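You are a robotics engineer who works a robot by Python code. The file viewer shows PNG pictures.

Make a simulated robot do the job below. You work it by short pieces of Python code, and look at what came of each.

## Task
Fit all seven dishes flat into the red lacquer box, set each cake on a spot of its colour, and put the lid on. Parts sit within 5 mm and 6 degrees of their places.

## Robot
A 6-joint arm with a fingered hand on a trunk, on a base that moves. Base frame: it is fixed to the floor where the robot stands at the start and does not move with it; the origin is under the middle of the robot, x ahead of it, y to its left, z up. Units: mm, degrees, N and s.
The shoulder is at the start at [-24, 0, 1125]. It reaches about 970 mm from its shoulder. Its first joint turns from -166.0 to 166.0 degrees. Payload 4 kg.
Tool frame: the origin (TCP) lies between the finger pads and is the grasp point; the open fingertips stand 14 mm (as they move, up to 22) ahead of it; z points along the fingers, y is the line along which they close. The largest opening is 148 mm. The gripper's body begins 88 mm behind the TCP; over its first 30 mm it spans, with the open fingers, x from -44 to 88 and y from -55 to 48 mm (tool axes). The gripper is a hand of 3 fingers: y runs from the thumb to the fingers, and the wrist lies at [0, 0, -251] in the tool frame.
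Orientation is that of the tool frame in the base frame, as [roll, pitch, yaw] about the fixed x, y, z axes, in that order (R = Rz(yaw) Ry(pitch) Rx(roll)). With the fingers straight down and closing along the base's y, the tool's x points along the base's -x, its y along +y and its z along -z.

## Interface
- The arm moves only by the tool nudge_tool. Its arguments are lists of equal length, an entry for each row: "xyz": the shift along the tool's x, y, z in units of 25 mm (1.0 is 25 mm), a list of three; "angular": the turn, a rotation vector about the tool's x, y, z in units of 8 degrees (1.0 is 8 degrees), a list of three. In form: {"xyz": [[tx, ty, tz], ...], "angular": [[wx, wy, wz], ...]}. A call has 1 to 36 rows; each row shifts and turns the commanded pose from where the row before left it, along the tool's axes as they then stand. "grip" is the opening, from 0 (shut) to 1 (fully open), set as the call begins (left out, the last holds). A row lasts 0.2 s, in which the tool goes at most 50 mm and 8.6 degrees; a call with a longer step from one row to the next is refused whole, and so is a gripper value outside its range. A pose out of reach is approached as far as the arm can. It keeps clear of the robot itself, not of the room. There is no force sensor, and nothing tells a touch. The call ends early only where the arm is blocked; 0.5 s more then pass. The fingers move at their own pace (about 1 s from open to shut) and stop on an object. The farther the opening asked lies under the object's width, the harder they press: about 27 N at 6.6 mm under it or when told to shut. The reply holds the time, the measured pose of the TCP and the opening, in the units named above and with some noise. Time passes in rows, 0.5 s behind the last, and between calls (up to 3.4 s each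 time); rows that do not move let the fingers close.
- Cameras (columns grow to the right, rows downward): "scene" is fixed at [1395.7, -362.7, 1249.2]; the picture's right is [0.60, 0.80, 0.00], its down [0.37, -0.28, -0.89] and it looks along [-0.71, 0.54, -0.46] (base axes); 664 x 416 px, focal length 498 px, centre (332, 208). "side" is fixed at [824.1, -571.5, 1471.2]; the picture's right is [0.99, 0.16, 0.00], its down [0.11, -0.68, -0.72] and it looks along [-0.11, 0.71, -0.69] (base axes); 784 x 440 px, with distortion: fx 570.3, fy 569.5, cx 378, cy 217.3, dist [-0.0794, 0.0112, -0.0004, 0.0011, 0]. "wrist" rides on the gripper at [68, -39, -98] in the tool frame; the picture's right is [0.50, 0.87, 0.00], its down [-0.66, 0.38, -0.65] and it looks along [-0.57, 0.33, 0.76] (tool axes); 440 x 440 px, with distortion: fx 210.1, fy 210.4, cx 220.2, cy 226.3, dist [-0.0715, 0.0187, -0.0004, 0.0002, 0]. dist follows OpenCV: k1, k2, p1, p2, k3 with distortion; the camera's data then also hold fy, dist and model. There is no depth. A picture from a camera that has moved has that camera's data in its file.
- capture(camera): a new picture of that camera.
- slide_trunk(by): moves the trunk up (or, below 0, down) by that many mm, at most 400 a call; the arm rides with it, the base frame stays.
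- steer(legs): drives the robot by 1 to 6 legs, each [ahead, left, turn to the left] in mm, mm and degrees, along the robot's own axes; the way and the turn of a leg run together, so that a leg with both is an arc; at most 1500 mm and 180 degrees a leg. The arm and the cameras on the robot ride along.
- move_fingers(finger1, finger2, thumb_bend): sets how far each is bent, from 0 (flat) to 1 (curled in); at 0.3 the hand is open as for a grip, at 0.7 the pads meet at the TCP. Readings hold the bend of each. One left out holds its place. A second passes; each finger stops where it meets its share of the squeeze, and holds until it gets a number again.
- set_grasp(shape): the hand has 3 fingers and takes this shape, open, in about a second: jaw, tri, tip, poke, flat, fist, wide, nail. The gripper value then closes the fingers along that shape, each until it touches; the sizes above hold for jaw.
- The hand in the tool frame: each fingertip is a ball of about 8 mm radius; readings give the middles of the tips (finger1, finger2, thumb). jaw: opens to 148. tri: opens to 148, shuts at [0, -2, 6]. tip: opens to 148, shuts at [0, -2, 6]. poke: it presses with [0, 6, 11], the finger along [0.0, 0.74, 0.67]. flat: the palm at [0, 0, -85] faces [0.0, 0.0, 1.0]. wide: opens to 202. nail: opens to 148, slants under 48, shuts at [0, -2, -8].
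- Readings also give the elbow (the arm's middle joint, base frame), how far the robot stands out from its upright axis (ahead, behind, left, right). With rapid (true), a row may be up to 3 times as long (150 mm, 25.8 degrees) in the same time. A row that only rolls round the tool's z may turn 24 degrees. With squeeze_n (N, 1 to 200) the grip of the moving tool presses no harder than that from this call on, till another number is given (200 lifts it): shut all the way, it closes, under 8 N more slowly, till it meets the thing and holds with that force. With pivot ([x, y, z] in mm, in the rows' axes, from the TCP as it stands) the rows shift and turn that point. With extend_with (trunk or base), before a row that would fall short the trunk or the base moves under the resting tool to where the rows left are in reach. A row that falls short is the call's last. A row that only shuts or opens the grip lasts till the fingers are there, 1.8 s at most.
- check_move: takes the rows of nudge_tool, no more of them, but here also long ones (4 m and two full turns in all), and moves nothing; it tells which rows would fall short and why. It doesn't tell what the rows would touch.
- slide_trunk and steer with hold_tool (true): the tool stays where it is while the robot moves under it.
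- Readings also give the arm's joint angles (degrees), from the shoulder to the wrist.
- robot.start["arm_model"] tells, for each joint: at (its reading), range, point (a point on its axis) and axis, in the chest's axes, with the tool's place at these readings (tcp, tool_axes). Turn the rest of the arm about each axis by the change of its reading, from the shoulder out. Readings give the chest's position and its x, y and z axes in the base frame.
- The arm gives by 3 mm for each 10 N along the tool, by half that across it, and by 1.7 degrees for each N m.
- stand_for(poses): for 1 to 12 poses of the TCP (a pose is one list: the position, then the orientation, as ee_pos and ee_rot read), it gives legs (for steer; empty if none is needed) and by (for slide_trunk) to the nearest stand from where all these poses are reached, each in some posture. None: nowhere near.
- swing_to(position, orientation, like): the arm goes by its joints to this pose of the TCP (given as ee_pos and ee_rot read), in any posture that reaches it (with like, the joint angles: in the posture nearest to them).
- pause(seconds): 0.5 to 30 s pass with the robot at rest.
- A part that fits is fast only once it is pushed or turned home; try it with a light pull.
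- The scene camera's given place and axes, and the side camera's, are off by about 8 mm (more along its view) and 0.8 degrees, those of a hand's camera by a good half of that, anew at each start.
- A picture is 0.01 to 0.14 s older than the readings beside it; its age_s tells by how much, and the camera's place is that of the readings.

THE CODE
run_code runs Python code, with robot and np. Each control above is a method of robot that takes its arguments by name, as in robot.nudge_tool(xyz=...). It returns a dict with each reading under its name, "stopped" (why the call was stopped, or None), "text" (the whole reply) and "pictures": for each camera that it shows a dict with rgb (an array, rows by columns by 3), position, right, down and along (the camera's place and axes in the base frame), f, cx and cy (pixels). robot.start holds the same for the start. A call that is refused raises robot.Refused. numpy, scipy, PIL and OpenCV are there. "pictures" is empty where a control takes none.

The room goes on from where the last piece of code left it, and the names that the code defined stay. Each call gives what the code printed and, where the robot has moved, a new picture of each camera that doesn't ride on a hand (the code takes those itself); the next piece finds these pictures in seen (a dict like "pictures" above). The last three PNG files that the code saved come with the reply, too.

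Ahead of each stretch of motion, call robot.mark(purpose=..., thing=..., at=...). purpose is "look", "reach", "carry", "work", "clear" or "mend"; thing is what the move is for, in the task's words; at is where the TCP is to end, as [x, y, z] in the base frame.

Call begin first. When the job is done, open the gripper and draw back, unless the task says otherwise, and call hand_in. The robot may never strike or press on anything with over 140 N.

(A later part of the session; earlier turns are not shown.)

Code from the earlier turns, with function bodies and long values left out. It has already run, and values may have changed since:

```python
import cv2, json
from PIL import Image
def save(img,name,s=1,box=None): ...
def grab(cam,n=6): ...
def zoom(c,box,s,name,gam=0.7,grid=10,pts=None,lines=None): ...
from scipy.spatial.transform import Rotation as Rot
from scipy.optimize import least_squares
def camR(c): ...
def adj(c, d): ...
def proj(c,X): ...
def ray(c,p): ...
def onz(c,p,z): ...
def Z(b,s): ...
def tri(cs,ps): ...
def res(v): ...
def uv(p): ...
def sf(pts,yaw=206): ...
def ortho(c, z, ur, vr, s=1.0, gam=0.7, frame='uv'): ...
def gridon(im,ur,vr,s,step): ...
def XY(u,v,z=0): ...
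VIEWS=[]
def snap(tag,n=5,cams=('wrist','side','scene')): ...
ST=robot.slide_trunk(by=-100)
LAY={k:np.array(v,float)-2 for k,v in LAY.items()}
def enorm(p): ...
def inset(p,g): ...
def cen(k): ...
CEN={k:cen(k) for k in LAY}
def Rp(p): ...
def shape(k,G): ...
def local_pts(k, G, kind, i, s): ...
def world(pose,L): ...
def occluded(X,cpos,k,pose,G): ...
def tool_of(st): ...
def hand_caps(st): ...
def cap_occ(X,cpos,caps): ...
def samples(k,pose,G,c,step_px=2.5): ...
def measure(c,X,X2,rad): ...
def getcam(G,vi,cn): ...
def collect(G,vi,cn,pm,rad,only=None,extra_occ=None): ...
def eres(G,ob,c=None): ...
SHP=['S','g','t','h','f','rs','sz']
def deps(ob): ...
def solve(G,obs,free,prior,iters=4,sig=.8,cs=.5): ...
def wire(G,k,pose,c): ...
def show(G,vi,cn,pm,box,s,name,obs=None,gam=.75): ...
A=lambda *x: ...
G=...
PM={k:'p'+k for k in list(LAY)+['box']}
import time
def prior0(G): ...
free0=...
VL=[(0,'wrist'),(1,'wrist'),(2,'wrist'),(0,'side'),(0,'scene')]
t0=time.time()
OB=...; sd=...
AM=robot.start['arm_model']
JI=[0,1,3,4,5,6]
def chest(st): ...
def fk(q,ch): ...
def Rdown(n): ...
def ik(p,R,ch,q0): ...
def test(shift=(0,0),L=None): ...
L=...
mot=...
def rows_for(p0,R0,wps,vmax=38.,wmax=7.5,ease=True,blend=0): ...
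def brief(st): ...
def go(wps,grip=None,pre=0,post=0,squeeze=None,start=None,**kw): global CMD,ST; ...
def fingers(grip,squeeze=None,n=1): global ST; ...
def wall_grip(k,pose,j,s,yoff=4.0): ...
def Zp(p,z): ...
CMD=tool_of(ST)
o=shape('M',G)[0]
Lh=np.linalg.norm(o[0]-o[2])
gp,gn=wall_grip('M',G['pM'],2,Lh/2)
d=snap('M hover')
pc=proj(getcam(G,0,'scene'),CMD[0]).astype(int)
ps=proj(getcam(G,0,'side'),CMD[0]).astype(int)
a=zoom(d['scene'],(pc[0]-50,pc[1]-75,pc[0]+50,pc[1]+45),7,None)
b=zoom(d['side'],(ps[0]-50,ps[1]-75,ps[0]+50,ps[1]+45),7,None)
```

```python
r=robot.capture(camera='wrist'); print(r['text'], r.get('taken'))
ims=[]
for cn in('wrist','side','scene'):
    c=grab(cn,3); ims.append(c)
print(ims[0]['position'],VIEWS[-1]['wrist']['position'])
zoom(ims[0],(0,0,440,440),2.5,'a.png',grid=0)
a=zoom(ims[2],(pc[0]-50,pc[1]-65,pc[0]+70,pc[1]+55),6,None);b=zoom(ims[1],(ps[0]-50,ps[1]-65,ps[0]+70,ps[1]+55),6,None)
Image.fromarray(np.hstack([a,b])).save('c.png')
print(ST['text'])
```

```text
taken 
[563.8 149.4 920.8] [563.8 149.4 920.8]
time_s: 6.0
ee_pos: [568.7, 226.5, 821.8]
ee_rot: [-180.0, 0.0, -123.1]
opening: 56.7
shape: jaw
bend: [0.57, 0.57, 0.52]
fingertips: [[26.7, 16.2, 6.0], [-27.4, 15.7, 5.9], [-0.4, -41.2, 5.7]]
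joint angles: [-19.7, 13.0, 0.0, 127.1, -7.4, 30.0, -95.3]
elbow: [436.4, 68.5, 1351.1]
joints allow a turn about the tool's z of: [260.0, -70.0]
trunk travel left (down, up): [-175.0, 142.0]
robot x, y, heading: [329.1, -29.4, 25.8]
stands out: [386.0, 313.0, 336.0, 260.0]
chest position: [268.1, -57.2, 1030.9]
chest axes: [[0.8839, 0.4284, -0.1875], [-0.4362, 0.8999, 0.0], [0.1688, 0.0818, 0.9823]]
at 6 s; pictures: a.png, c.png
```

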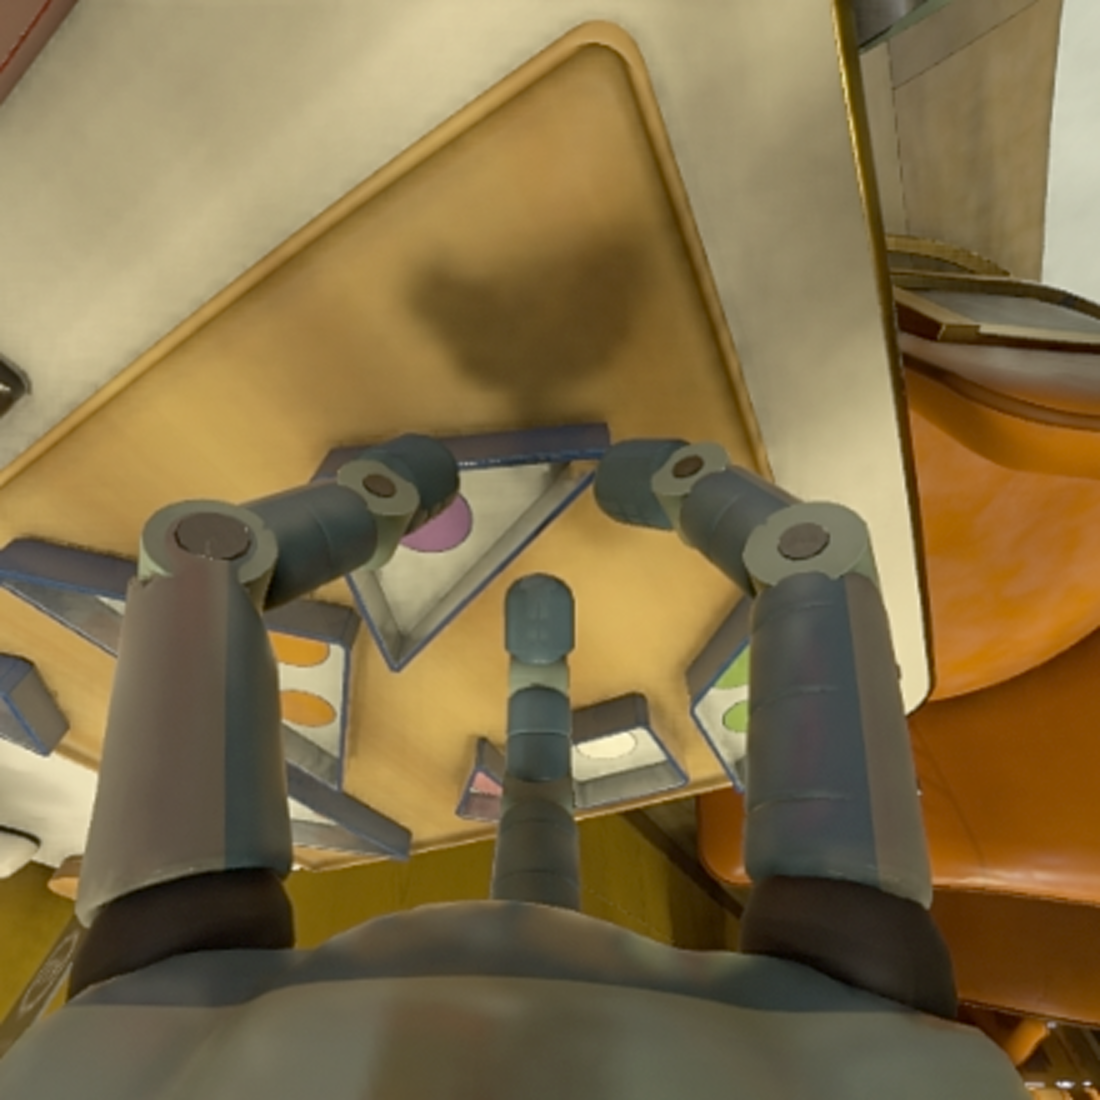

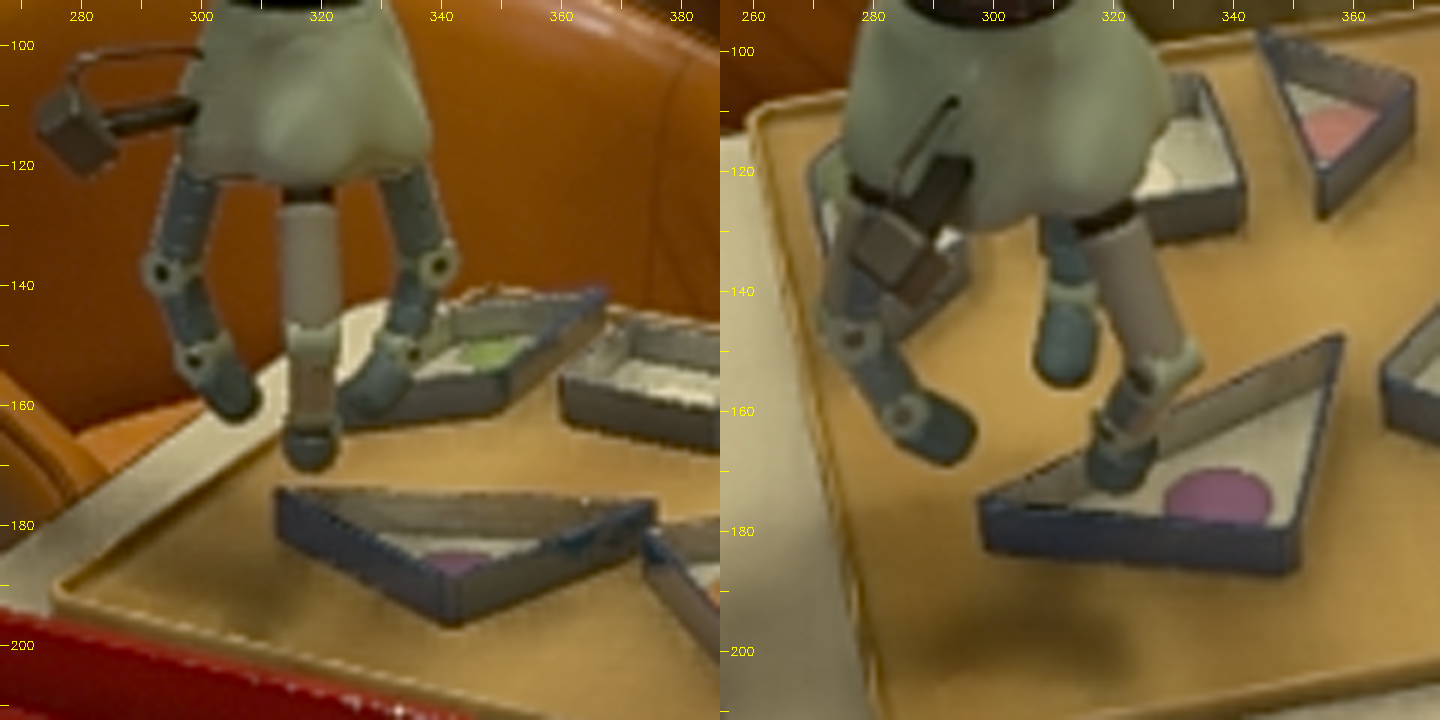

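```python
ST=robot.pause(seconds=0.5); brief(ST)
VIEWS.pop()
d=snap('M hover'); vi=len(VIEWS)-1
print(d['wrist']['position'])
S=getcam(G,0,'side');C=getcam(G,0,'scene')
zs=Z((ps[0]-50,ps[1]-65),6); zc=Z((pc[0]-50,pc[1]-65),6)
cs=[zs(978-720,497),zs(1303-720,528),zs(1345-720,335)];cq=[zc(277,488),zc(450,577),zc(655,500)]
X=np.array([tri([S,C],[a,b]) for a,b in zip(cs,cq)]);print(X,uv(X))
X=onz(S,np.array(cs),778)
G['pM0']=G['pM'].copy()
def init_from_corners(k,X,z):
    o=inset(shape(k,G)[0],.8); a=o-o.mean(0); b=X[:,:2]-X[:,:2].mean(0)
    th=np.arctan2((a[:,0]*b[:,1]-a[:,1]*b[:,0]).sum(),(a*b).sum()); pose=A(0,0,z,np.degrees(th),0,0); pose[:2]=X[:,:2].mean(0)-Rp(pose)[:2,:2]@o.mean(0); return pose
G['pM']=init_from_corners('M',X,758.1); print(G['pM'],G['pM0'])
PMS={0:dict(PM,M='pM0'),1:dict(PM,M='pM0'),2:dict(PM,M='pM0'),3:dict(PM)}
VL+=[(3,'wrist'),(3,'side'),(3,'scene')]
def prior1(G): 
    p=G['pM0']; return np.r_[prior0(G),A(p[2]-G['zt'][0],p[4],p[5])/.02]
free1=free0+['pM0','vw3']
for rad in(3,2,1.5):
    OB=sum([collect(G,v,cn,PMS[v],rad) for v,cn in VL],[])
    sd=solve(G,OB,free1,prior1,3)
print([(v,cn,np.round(np.median(np.abs(np.concatenate([eres(G,o) for o in OB if (o['vi'],o['cn'])==(v,cn)]))),2)) for v,cn in VL])
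for f in free1: print(f,G[f],sd[f])
c=getcam(G,3,'wrist');p,R=tool_of(ST)
im=show(G,3,'wrist',PM,(60,150,360,350),4,None,OB)
for tp in ST['fingertips']:
    X=p+R@np.array(tp); q=proj(c,X); dd=ray(c,q); e1=np.cross(dd,[0,0,1.]);e1/=np.linalg.norm(e1);e2=np.cross(dd,e1)
    a=np.linspace(0,6.3,40)[:,None]; Q=(proj(c,X+8*(np.cos(a)*e1+np.sin(a)*e2))-[60,150]+.5)*4
    cv2.polylines(im,[Q.astype(np.int32)],False,(255,255,0),1,cv2.LINE_AA)
Image.fromarray(im).save('a.png')
```

```text
t 6.8 stopped None pos [568.6, 226.7, 822.1] uv [610.43 -45.5 ] rot [-180.0, 0.1, -123.1] open 27.3 q [-19.7, 12.9, 0.0, 127.1, -7.4, 29.9, -95.1]
   tips [[5.6, 2.0, -0.5], [-5.6, 2.6, -0.5], [0.3, -13.8, 0.2]] [0.73, 0.73, 0.63] chest [268.1, -57.2, 1030.9]
[563.7 149.4 920.9]
[[548.11 228.95 778.09]
 [653.1  228.74 780.63]
 [647.47 330.1  779.89]] [[593.01 -34.5 ]
 [687.28 -80.71]
 [726.65  12.85]]
[620.11 260.81 758.1    1.53   0.     0.  ] [596.14 211.03 758.1   12.21   0.     0.  ]
[(0, 'wrist', np.float64(0.14)), (1, 'wrist', np.float64(0.12)), (2, 'wrist', np.float64(0.13)), (0, 'side', np.float64(0.11)), (0, 'scene', np.float64(0.12)), (3, 'wrist', np.float64(0.19)), (3, 'side', np.float64(0.11)), (3, 'scene', np.float64(0.12))]
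S [220.58] [2.71]
g [0.82] [0.44]
t [2.72] [0.12]
h [20.18] [0.18]
f [1.97] [0.15]
rs [18.44] [0.09]
sz [0.39] [0.17]
bo [118.32] [0.25]
bi [110.43] [0.24]
bh [40.41] [0.17]
bf [7.38] [0.21]
calside [ 1.94 -4.12  3.92 -0.46  0.08 -0.43] [2.23 2.03 2.92 0.04 0.1  0.09]
calscene [-0.5   7.48 10.22 -0.47  0.18  0.29] [2.63 2.38 2.84 0.04 0.12 0.06]
calwrist [ 3.16  0.19 -5.35 -0.52 -0.07  0.19] [0.93 1.76 2.06 0.07 0.1  0.1 ]
zt [758.67] [2.57]
pbox [700.63   0.24 752.63 -64.05  -0.    -0.01] [1.14 1.18 2.56 0.13 0.02 0.02]
pLB [779.02 490.17 758.67  24.51   0.     0.  ] [1.18 1.15 2.57 0.16 0.02 0.02]
dgLB [-0.04] [0.19]
spLB [-20.8   43.77  17.19  -0.39 -20.81 -44.35] [0.46 0.59 0.44 0.53 0.55 0.6 ]
pLA [714.48 339.69 758.68 -65.55   0.    -0.  ] [1.   0.99 2.57 0.15 0.02 0.02]
dgLA [0.06] [0.18]
spLA [-43.83  20.43   0.04 -17.6   44.01  20.56] [0.39 0.35 0.38 0.34 0.4  0.39]
pM [616.63 261.46 758.67   2.19   0.     0.  ] [0.9  0.91 2.57 0.21 0.02 0.02]
dgM [0.15] [0.14]
spM [-0.38 -0.04] [0.28 0.26]
pSA [617.31 476.77 758.67 -65.08   0.     0.  ] [0.97 1.01 2.57 0.35 0.02 0.02]
dgSA [-0.05] [0.2]
spSA [-0.36  0.97] [0.71 0.85]
pSB [880.77 354.97 758.67  24.45  -0.     0.  ] [1.25 1.24 2.57 0.34 0.02 0.02]
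dgSB [-0.1] [0.19]
spSB [2.14 0.77] [0.83 0.79]
pQ [545.18 432.78 758.67  69.66   0.     0.  ] [0.87 0.91 2.57 0.37 0.02 0.02]
dgQ [-0.06] [0.15]
spQ [-2.09 -0.58] [0.45 0.42]
pP [471.77 385.44 758.67  24.64   0.     0.  ] [0.79 0.9  2.57 0.22 0.02 0.02]
dgP [0.04] [0.15]
spP [  0.06  24.85  -0.39 -24.92] [0.37 0.49 0.37 0.46]
vw0 [-0.03  0.08 -0.14 -0.08 -0.03 -0.05] [0.29 0.28 0.28 0.05 0.06 0.05]
vw1 [ 0.14 -0.15  0.15 -0.01  0.07  0.05] [0.27 0.27 0.23 0.05 0.05 0.05]
vw2 [-0.08  0.2  -0.02 -0.01 -0.04 -0.01] [0.26 0.25 0.22 0.05 0.05 0.05]
pM0 [594.15 212.32 758.67  12.2    0.     0.  ] [0.88 0.92 2.57 0.19 0.02 0.02]
vw3 [-0.   -0.13 -0.02  0.06 -0.01  0.01] [0.29 0.28 0.26 0.06 0.06 0.06]
at 7 s; pictures: scene, side, a.png
```

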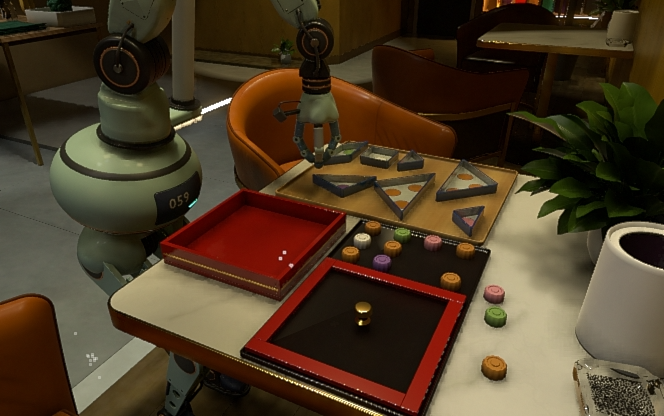

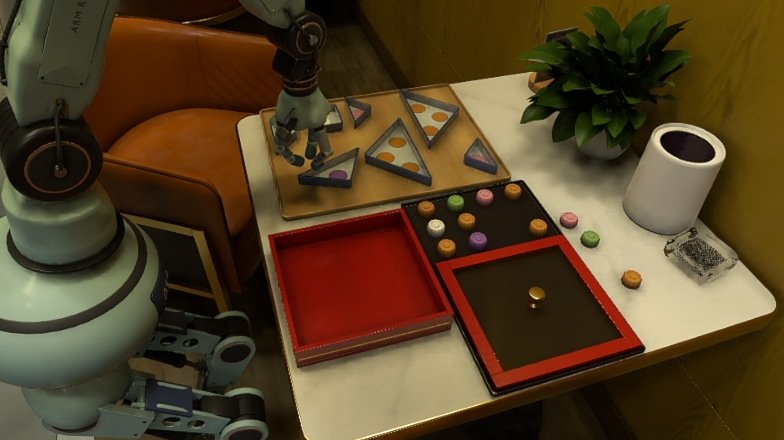

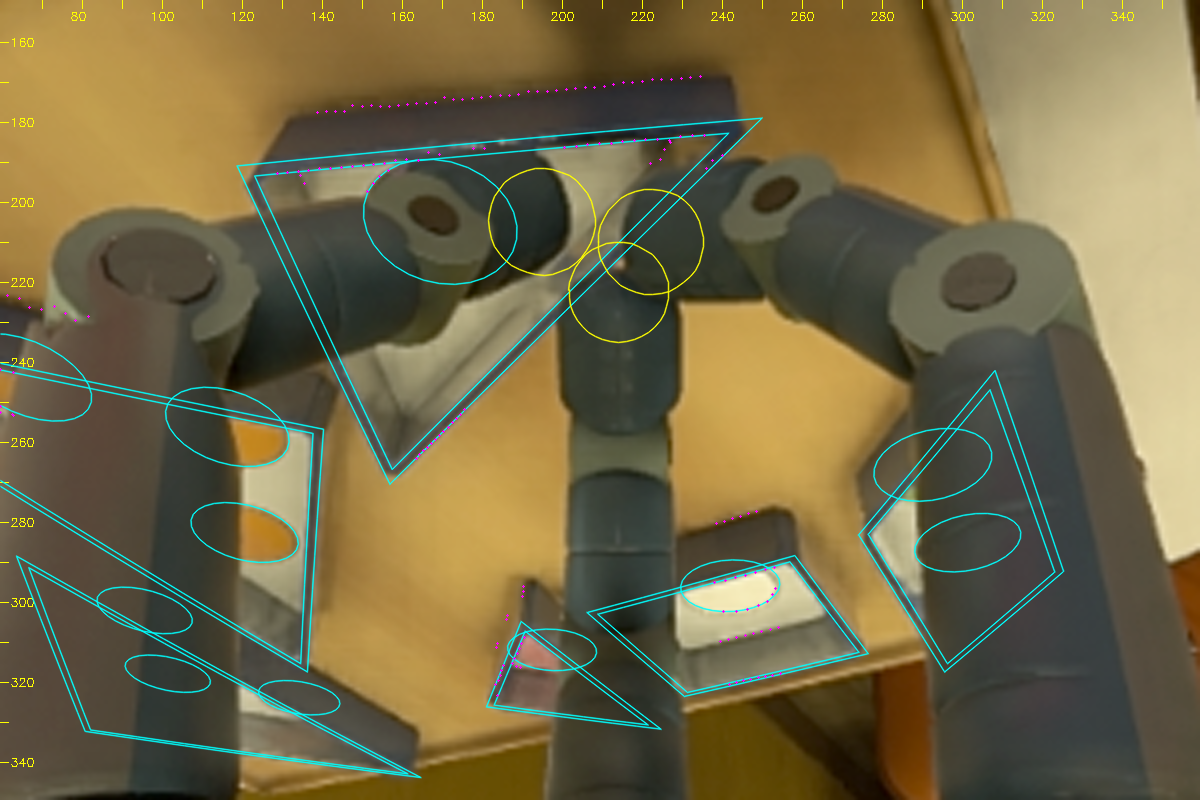

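```python
CMD=tool_of(ST)
gp,gn=wall_grip('M',G['pM'],2,Lh/2); print(gp,uv(gp),gn)
robot.mark(purpose='reach',thing='medium triangle dish',at=Zp(gp,777).tolist())
go([(Zp(gp,806),Rdown(gn))],grip=0.27,vmax=20,post=2)
def nsnap(tag,**k):
    d=snap(tag,**k); vi=len(VIEWS)-1; G['vw%d'%vi]=np.zeros(6); return vi
def tips_overlay(im,vi,cn,box,s,r=8):
    c=getcam(G,vi,cn);st=VIEWS[vi]['state'];p,R=tool_of(st)
    for tp in st['fingertips']:
        X=p+R@np.array(tp); q=proj(c,X); dd=ray(c,q); e1=np.cross(dd,[0,0,1.]);e1/=np.linalg.norm(e1);e2=np.cross(dd,e1)
        a=np.linspace(0,6.3,40)[:,None]; Q=(proj(c,X+r*(np.cos(a)*e1+np.sin(a)*e2))-box[:2]+.5)*s
        cv2.polylines(im,[Q.astype(np.int32)],False,(255,255,0),1,cv2.LINE_AA)
    return im
def look(vi,pm,obs=None,wbox=(0,0,440,400),ws=2.6,half=55,tips=True):
    im=show(G,vi,'wrist',pm,wbox,ws,None,obs)
    if tips: tips_overlay(im,vi,'wrist',wbox,ws)
    Image.fromarray(im).save('a.png'); ims=[]
    for cn in('scene','side'):
        q=proj(getcam(G,vi,cn),VIEWS[vi]['state']['ee_pos']).astype(int); H,W_=VIEWS[vi][cn]['rgb'].shape[:2]
        x0=int(np.clip(q[0]-half,0,W_-2*half));y0=int(np.clip(q[1]-half,0,H-2*half)); b=(x0,y0,x0+2*half,y0+2*half); s=770/(2*half)
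        im=show(G,vi,cn,pm,b,s,None,obs)
        if tips: tips_overlay(im,vi,cn,b,s)
        ims.append(im)
    Image.fromarray(np.hstack(ims)).save('c.png')
vi=nsnap('M hover2'); look(vi,PM)
```

```text
[591.49 284.33 758.67] [656.27  -3.74] 111.18641268046954
t 8.4 stopped None pos [593.4, 285.7, 804.8] uv [658.59  -3.34] rot [-179.9, 0.0, -132.4] open 38.7 q [-22.8, 21.3, 0.0, 116.0, -8.0, 33.0, -82.4]
   tips [[24.2, 14.7, 6.8], [-23.7, 14.1, 6.4], [0.4, -28.3, 5.6]] [0.59, 0.59, 0.6] chest [268.1, -57.2, 1030.9]
   rows 7 err [ 1.91  1.37 -1.2 ] [-0.07 -0.07  0.41]
at 8 s; pictures: scene, side, a.png, c.png
```

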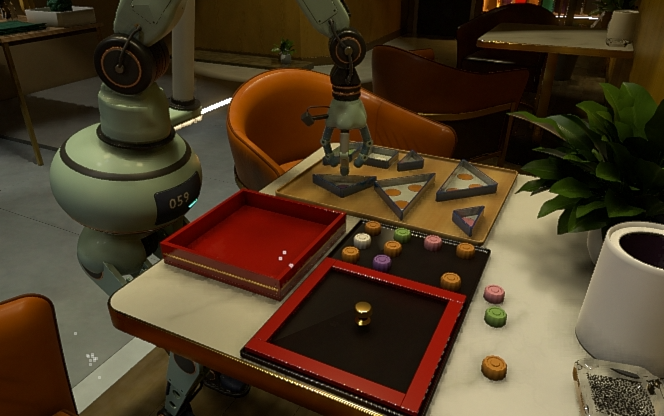

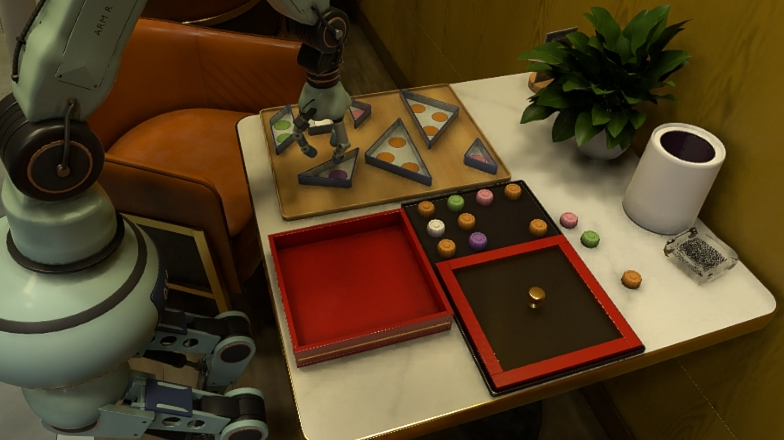

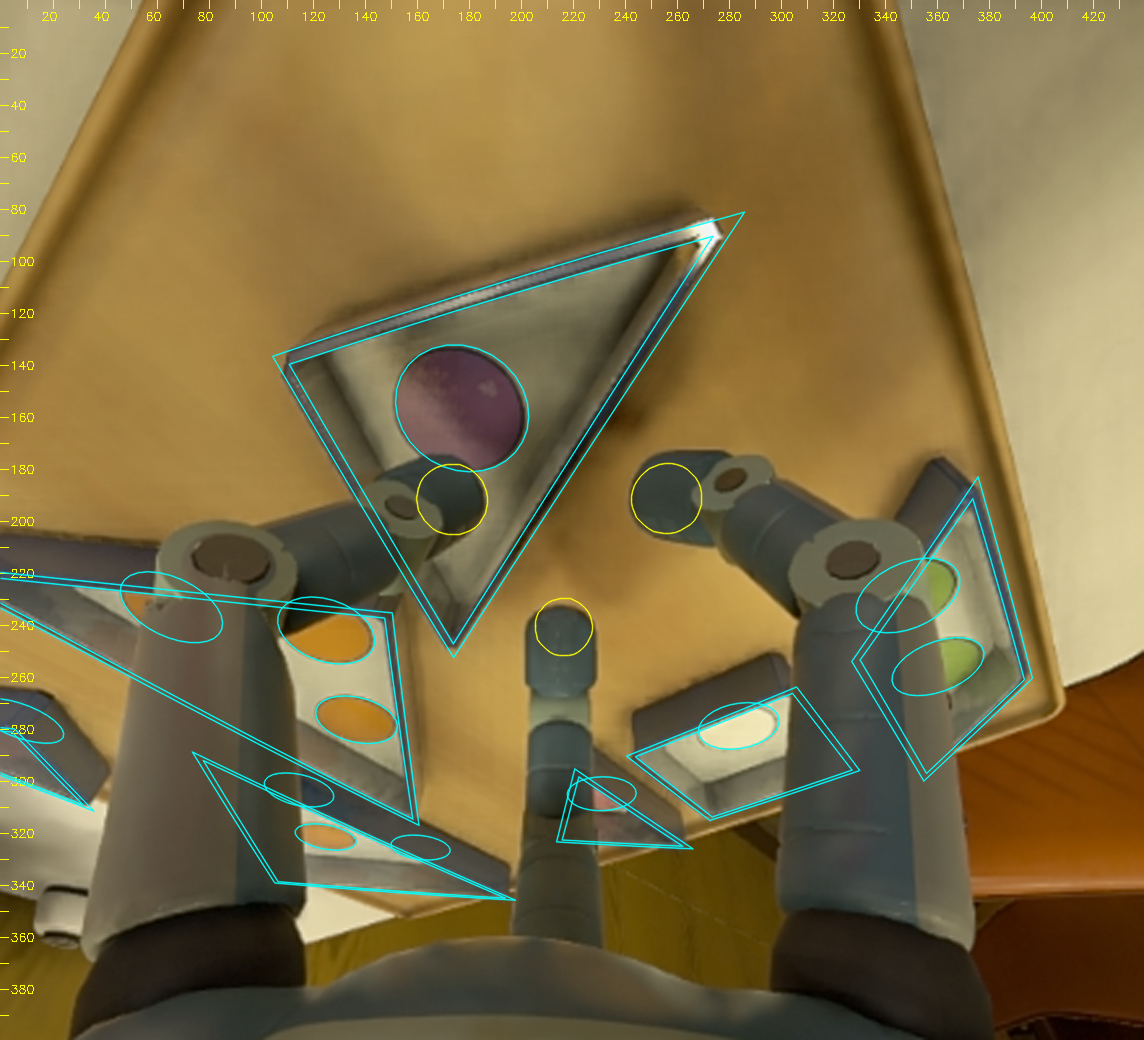

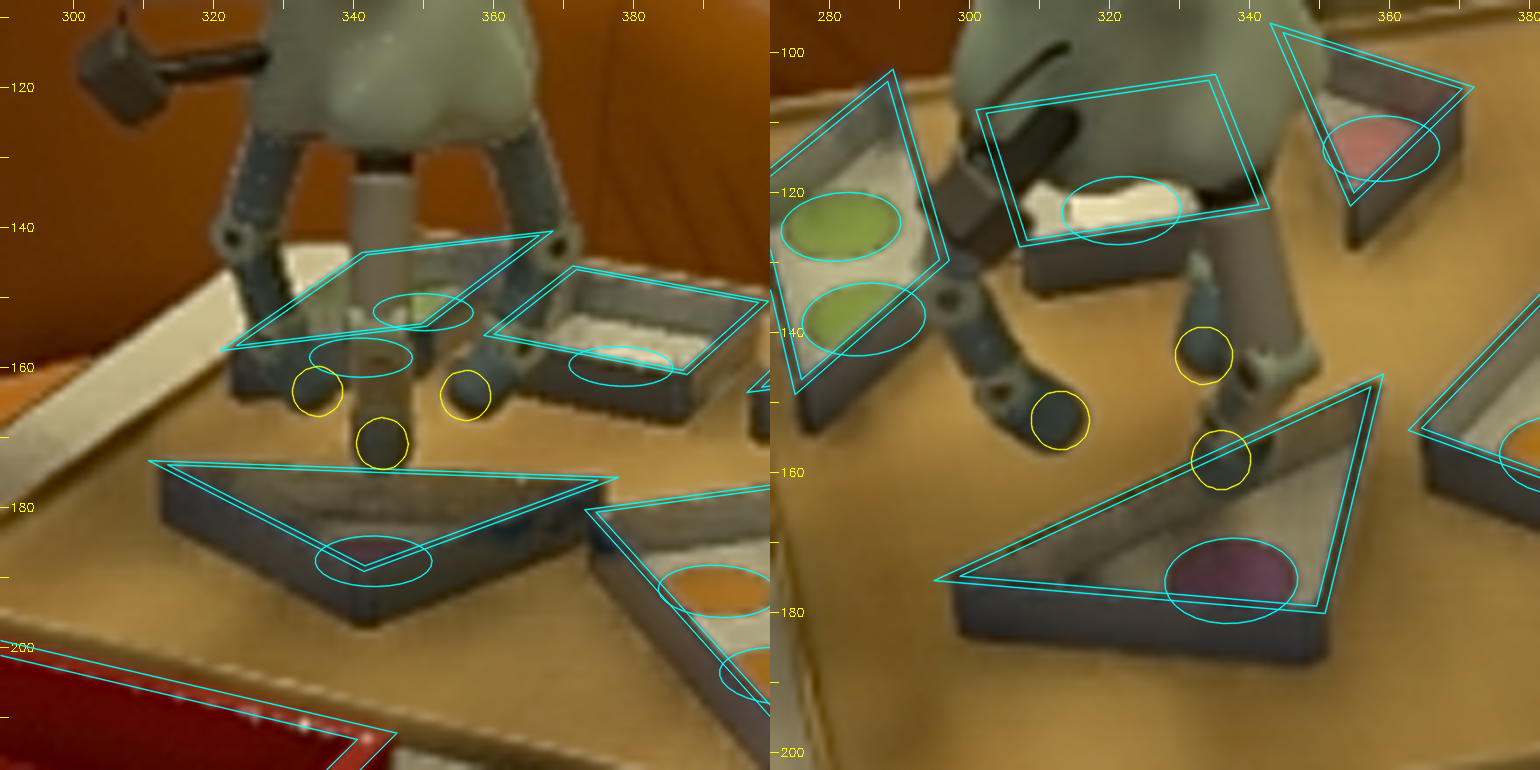

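```python
PMS[4]=dict(PM); VL+=[(4,'wrist')]; free1+=['vw4']
for rad in(2,1.5):
    OB=sum([collect(G,v,cn,PMS[v],rad) for v,cn in VL],[])
    sd=solve(G,OB,free1,prior1,3)
for f in SHP+['bo','bi','bh','bf','calwrist','zt','pbox','pM','vw3','vw4']: print(f,G[f],sd[f])
gp,gn=wall_grip('M',G['pM'],2,Lh/2); print(gp,uv(gp),gn)
```

```text
S [221.3] [2.5]
g [0.91] [0.41]
t [2.75] [0.08]
h [20.22] [0.14]
f [2.02] [0.13]
rs [18.44] [0.07]
sz [0.36] [0.16]
bo [118.5] [0.22]
bi [110.6] [0.21]
bh [40.45] [0.17]
bf [7.34] [0.21]
calwrist [ 4.02 -0.   -5.4  -0.54 -0.19  0.2 ] [0.84 1.74 2.04 0.06 0.09 0.1 ]
zt [758.18] [2.55]
pbox [700.71  -0.11 752.23 -64.11  -0.01  -0.01] [1.09 1.11 2.55 0.12 0.02 0.02]
pM [616.8  261.54 758.18   2.19   0.     0.  ] [0.83 0.86 2.55 0.15 0.02 0.02]
vw3 [-0.23 -0.16  0.17  0.08 -0.01  0.04] [0.27 0.25 0.23 0.06 0.06 0.06]
vw4 [ 0.37 -0.06 -0.24 -0.03 -0.05 -0.01] [0.24 0.23 0.23 0.05 0.05 0.05]
[591.71 284.46 758.18] [656.53  -3.71] 111.19054825552848
at 8 s; pictures: none, as the robot has not moved
```

```python
go([(Zp(gp,778.5),Rdown(gn))],vmax=12,start=tool_of(ST))
fingers(0.0)
vi=nsnap('M grip'); look(vi,PM,wbox=(40,0,380,340),ws=3)
```

```text
t 9.6 stopped None pos [592.1, 286.0, 778.7] uv [657.55  -2.5 ] rot [-180.0, 0.0, -133.0] open 38.7 q [-22.6, 24.3, 0.0, 116.4, -8.7, 29.5, -81.3]
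   tips [[24.2, 14.7, 6.8], [-23.7, 14.1, 6.4], [0.4, -28.3, 5.6]] [0.59, 0.59, 0.6] chest [268.2, -57.1, 1030.9]
   rows 4 err [0.39 1.54 0.2 ] [-0.   -0.   -0.19]
t 11.3 stopped None pos [592.1, 286.0, 778.7] uv [657.55  -2.5 ] rot [-180.0, 0.0, -133.0] open 4.0 q [-22.6, 24.3, 0.0, 116.5, -8.7, 29.5, -81.3]
   tips [[6.6, 3.8, 3.6], [-5.5, 2.3, 4.5], [0.3, -9.4, 5.9]] [0.71, 0.71, 0.68] chest [268.2, -57.2, 1030.9]
at 11 s; pictures: scene, side, a.png, c.png
```

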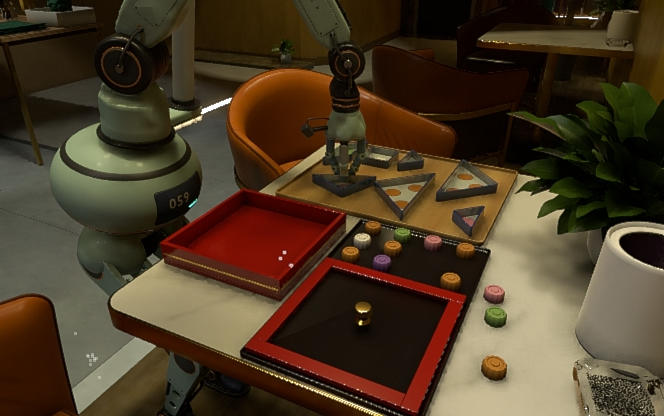

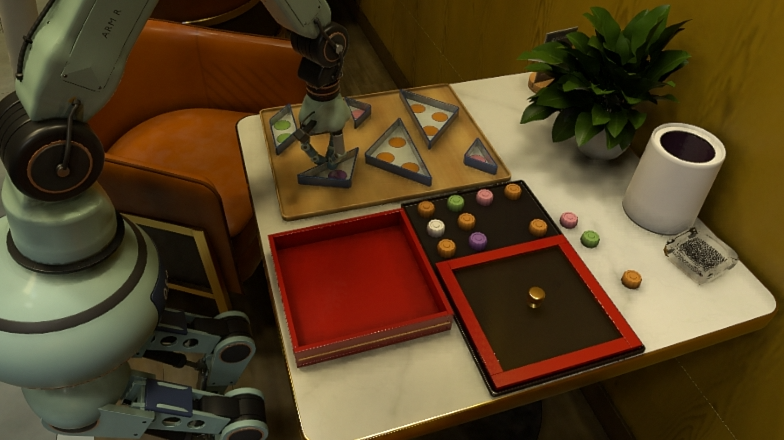

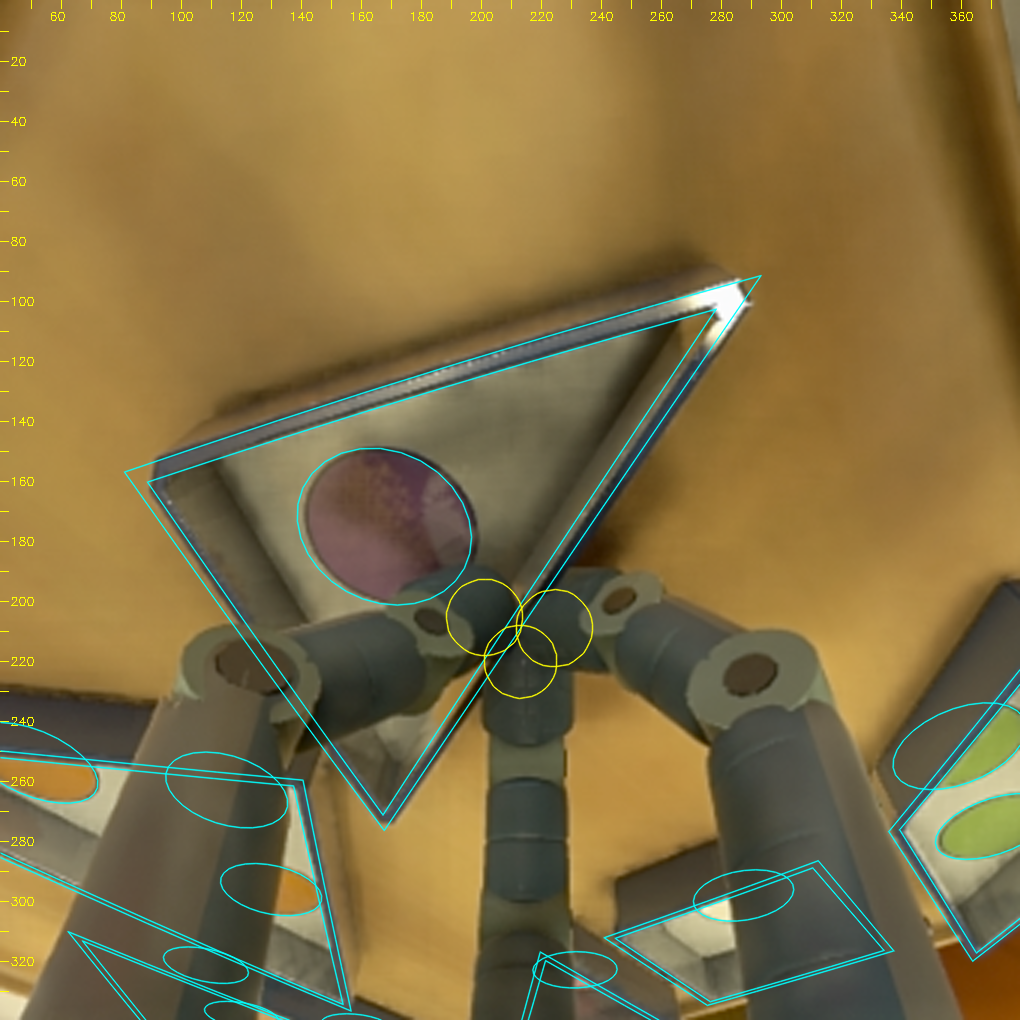

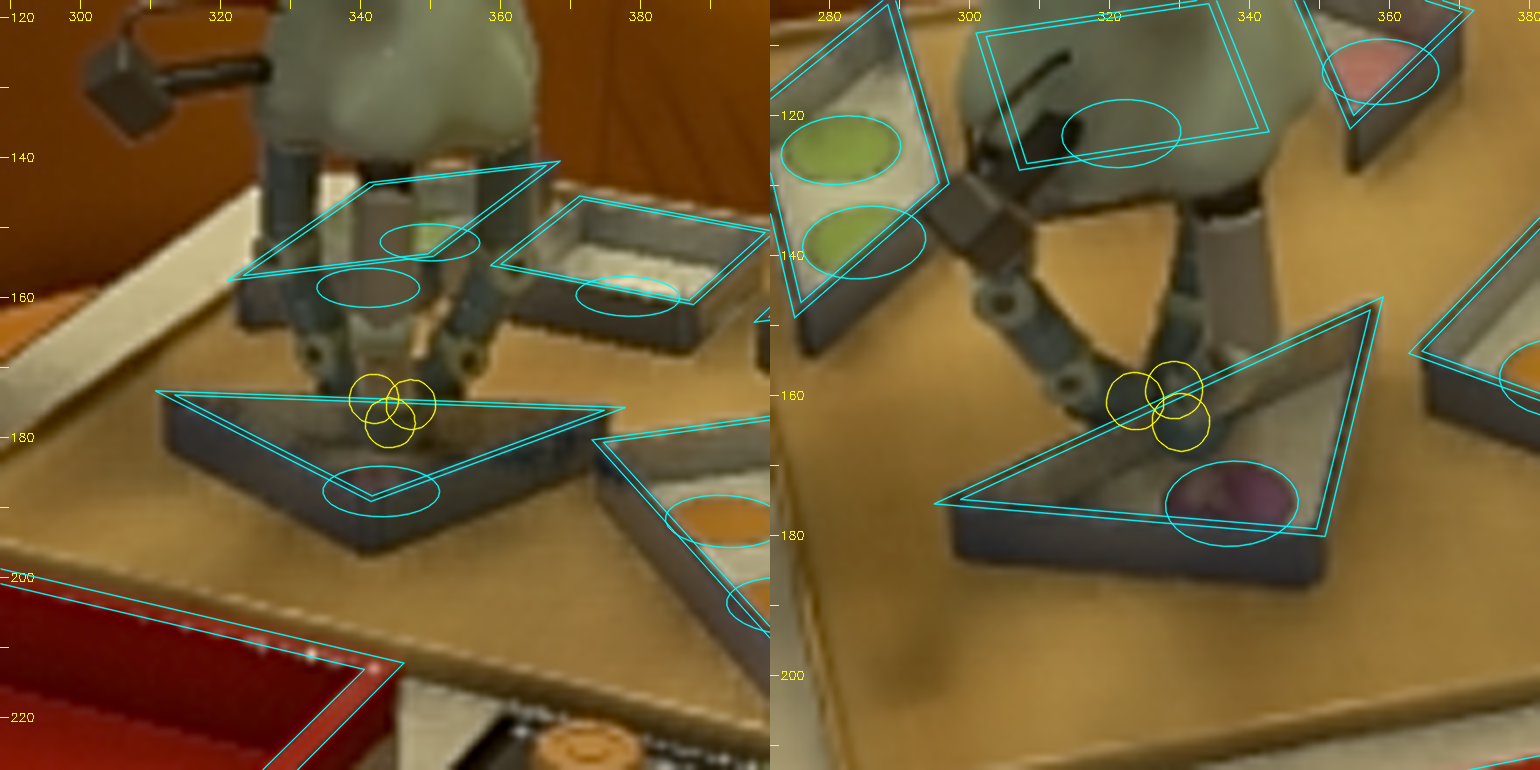

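```python
def fit_obj(vi,pm,names_,cams=('wrist','side','scene'),rads=(4,2.5,1.5),flat=None,psig=A(5,5,5,5,5,5),vw=True,verbose=True):
    "fit poses of the listed objects (and the wrist view's small error) in one view"
    init={pm[k]:G[pm[k]].copy() for k in names_}
    def pr(G):
        r=[G['vw%d'%vi]/A(.35,.35,.35,.08,.08,.08)]
        for k in names_:
            p=G[pm[k]]; r.append((p-init[pm[k]])/psig)
            if flat and k in flat: r.append(A(p[2]-flat[k],p[4],p[5])/.03)
        return np.concatenate(r)
    fr=[pm[k] for k in names_]+(['vw%d'%vi] if vw else [])
    for rad in rads:
        ob=sum([collect(G,vi,cn,pm,rad if cn=='wrist' else max(1.2,rad/2.2)) for cn in cams],[])
        ob=[o for o in ob if o['k'] in names_ or o['cn']=='wrist']
        sd=solve(G,ob,fr,pr,3,cs=max(.5,rad/4))
    if verbose:
        for k in names_: print(k,G[pm[k]],'sd',sd[pm[k]],[(o['cn'][:2],len(o['m']),round(float(np.median(np.abs(eres(G,o)))),2)) for o in ob if o['k']==k])
        print('vw',G['vw%d'%vi])
    return ob
def inhand(pose,st):
    p,R=tool_of(st) if isinstance(st,dict) else st; return R.T@(pose[:3]-p),R.T@Rp(pose)
def pose_of(p,R):
    z=R[:,2]; ax=np.cross([0,0,1],z); s=np.linalg.norm(ax); rv=ax/(s+1e-12)*np.arctan2(s,z[2]); Rz=Rot.from_rotvec(-rv).as_matrix()@R
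    return A(*p,np.degrees(np.arctan2(Rz[1,0],Rz[0,0])),*np.degrees(rv[:2]))
def held_pose(H,st):
    p,R=tool_of(st) if isinstance(st,dict) else st; return pose_of(p+R@H[0],R@H[1])
G['pM1']=G['pM'].copy(); PMS[3]=dict(PM,M='pM1');PMS[4]=dict(PM,M='pM1'); free1+=['pM1']
ob=fit_obj(vi,PM,['M'],rads=(5,3,1.5))
H=inhand(G['pM'],ST); print(H[0])
robot.mark(purpose='carry',thing='medium triangle dish',at=XY(575,-367,780).tolist())
go([(CMD[0]+[0,0,48],CMD[1])],vmax=16)
vi=nsnap('M lifted'); G['pM']=held_pose(H,ST); ob=fit_obj(vi,PM,['M'],rads=(6,4,2.5,1.5)); H2=inhand(G['pM'],ST); print(H2[0])
look(vi,PM,ob,wbox=(40,0,380,340),ws=3,tips=False)
```

```text
M [615.78 262.01 758.26   1.83   1.15  -0.07] sd [0.13 0.17 0.15 0.11 0.2  0.27] [('wr', 289, 0.16), ('si', 109, 0.18), ('sc', 100, 0.14)]
vw [-0.2   0.16  0.13 -0.06 -0.11 -0.  ]
[  1.4  -33.68  20.44]
t 12.4 stopped None pos [591.2, 286.1, 827.5] uv [656.79  -2.02] rot [-180.0, 0.1, -133.0] open 4.6 q [-23.1, 18.4, 0.0, 116.0, -7.4, 35.7, -82.4]
   tips [[4.8, 3.5, 4.4], [-5.0, 4.4, 5.3], [0.0, -9.0, 5.0]] [0.71, 0.71, 0.68] chest [268.1, -57.3, 1030.9]
   rows 4 err [-0.51  1.64  1.  ] [ 0.07 -0.07 -0.19]
M [614.92 261.75 806.44   1.98   0.82  -0.14] sd [0.14 0.15 0.15 0.1  0.16 0.28] [('wr', 296, 0.13), ('si', 105, 0.16), ('sc', 85, 0.23)]
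vw [-0.37 -0.53 -1.1  -0.09 -0.06  0.  ]
[  1.67 -33.95  21.06]
at 12 s; pictures: scene, side, a.png, c.png
```

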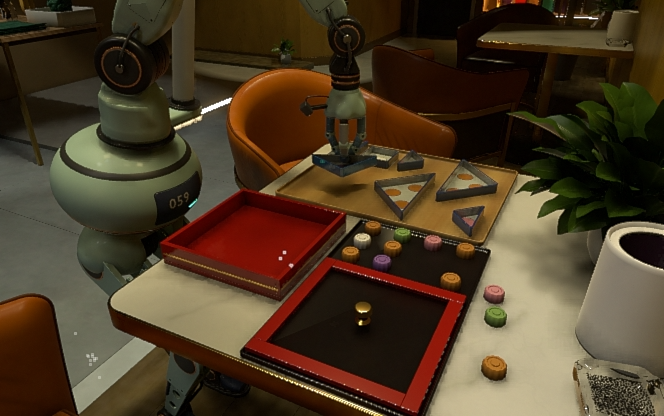

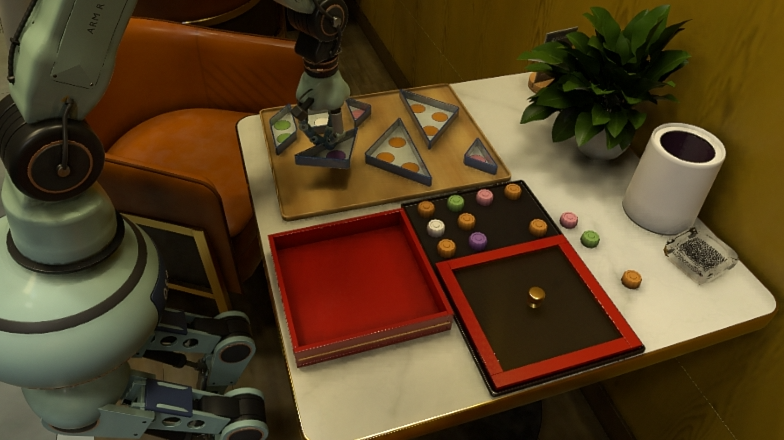

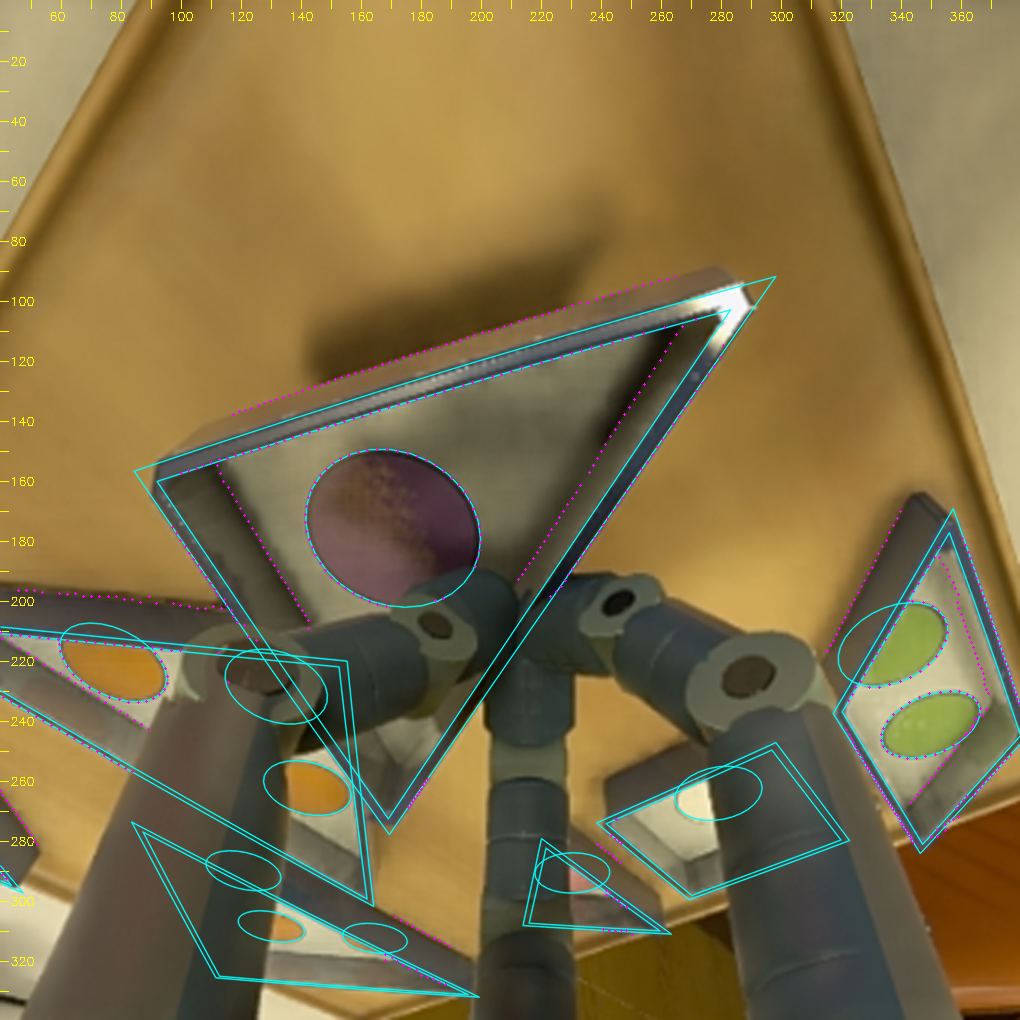

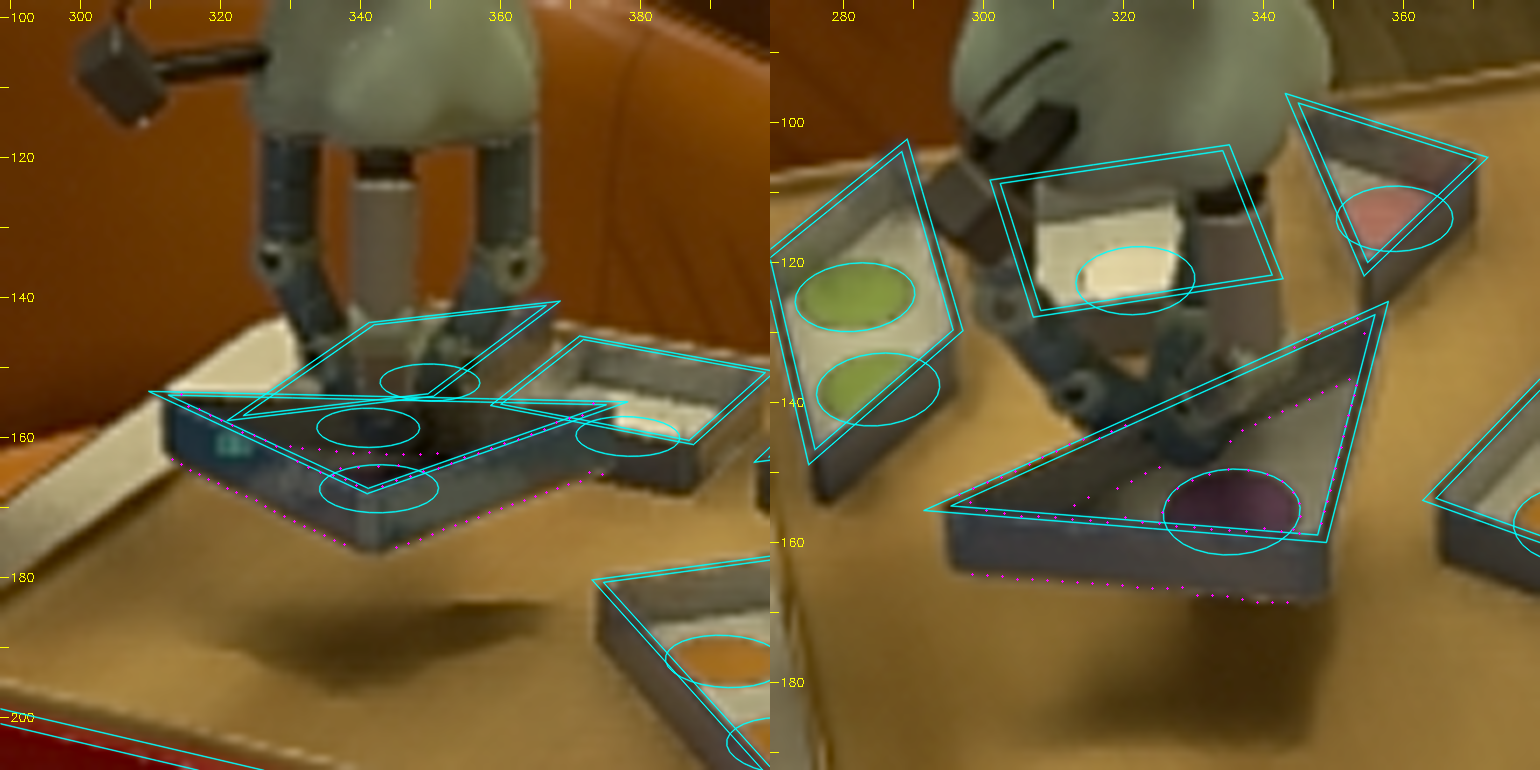

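```python
def tgt(k,d=(0,0),dz=0,dyaw=0):
    b=G['pbox']; q=world(A(*b[:4],0,0),np.r_[CEN[k]*G['S'][0]/4+np.array(d),G['bf'][0]+dz]); return A(*q,b[3]+dyaw,0,0)
def tool_for(H,pose):
    R=Rp(pose)@H[1].T; return pose[:3]-R@H[0],R
def inbox(pose,k):
    b=G['pbox']; q=(pose[:3]-b[:3])@Rp(A(*b[:4],0,0)); return A(*(q[:2]-CEN[k]*G['S'][0]/4),q[2]-G['bf'][0],(pose[3]-b[3]+180)%360-180,pose[4],pose[5])
H=H2
T=tool_for(H,tgt('M',(-3,3),dz=42)); print(T[0],uv(T[0]),Rot.from_matrix(T[1]).as_euler('xyz',degrees=True))
go([T],start=tool_of(ST),post=1)
vi=nsnap('M over box'); G['pM']=held_pose(H,ST)
def fit_view(vi,pm,names_,**k):
    return fit_obj(vi,pm,names_,**k)
ob=fit_obj(vi,PM,['M'],rads=(5,3,1.5)); print(inhand(G['pM'],ST)[0],inbox(G['pM'],'M'))
look(vi,PM,ob,wbox=(0,0,440,400),ws=2.6,half=75,tips=False)
```

```text
[678.82 -69.03 822.35] [ 579.86 -359.62] [-179.55   -0.6   160.91]
t 15.3 stopped None pos [677.4, -69.4, 819.4] uv [ 578.42 -359.33] rot [-179.7, -0.6, 160.7] open 4.6 q [30.7, 14.1, 0.0, 127.1, 10.3, 30.6, -84.1]
   tips [[4.8, 3.5, 4.4], [-4.3, 3.8, 5.0], [0.0, -9.0, 5.0]] [0.71, 0.71, 0.68] chest [268.1, -57.2, 1030.9]
   rows 12 err [-1.42 -0.37 -2.95] [ 0.15 -0.05 -0.21]
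M [ 665.23 -101.06  799.85  -63.73    0.83    0.19] sd [0.1  0.11 0.16 0.1  0.31 0.17] [('wr', 278, 0.11), ('si', 139, 0.27), ('sc', 94, 0.2)]
vw [ 0.47  0.46  0.17 -0.04 -0.01  0.09]
[  0.82 -33.8   19.74] [-2.91  2.24 40.28  0.38  0.83  0.19]
at 15 s; pictures: scene, side, a.png, c.png
```

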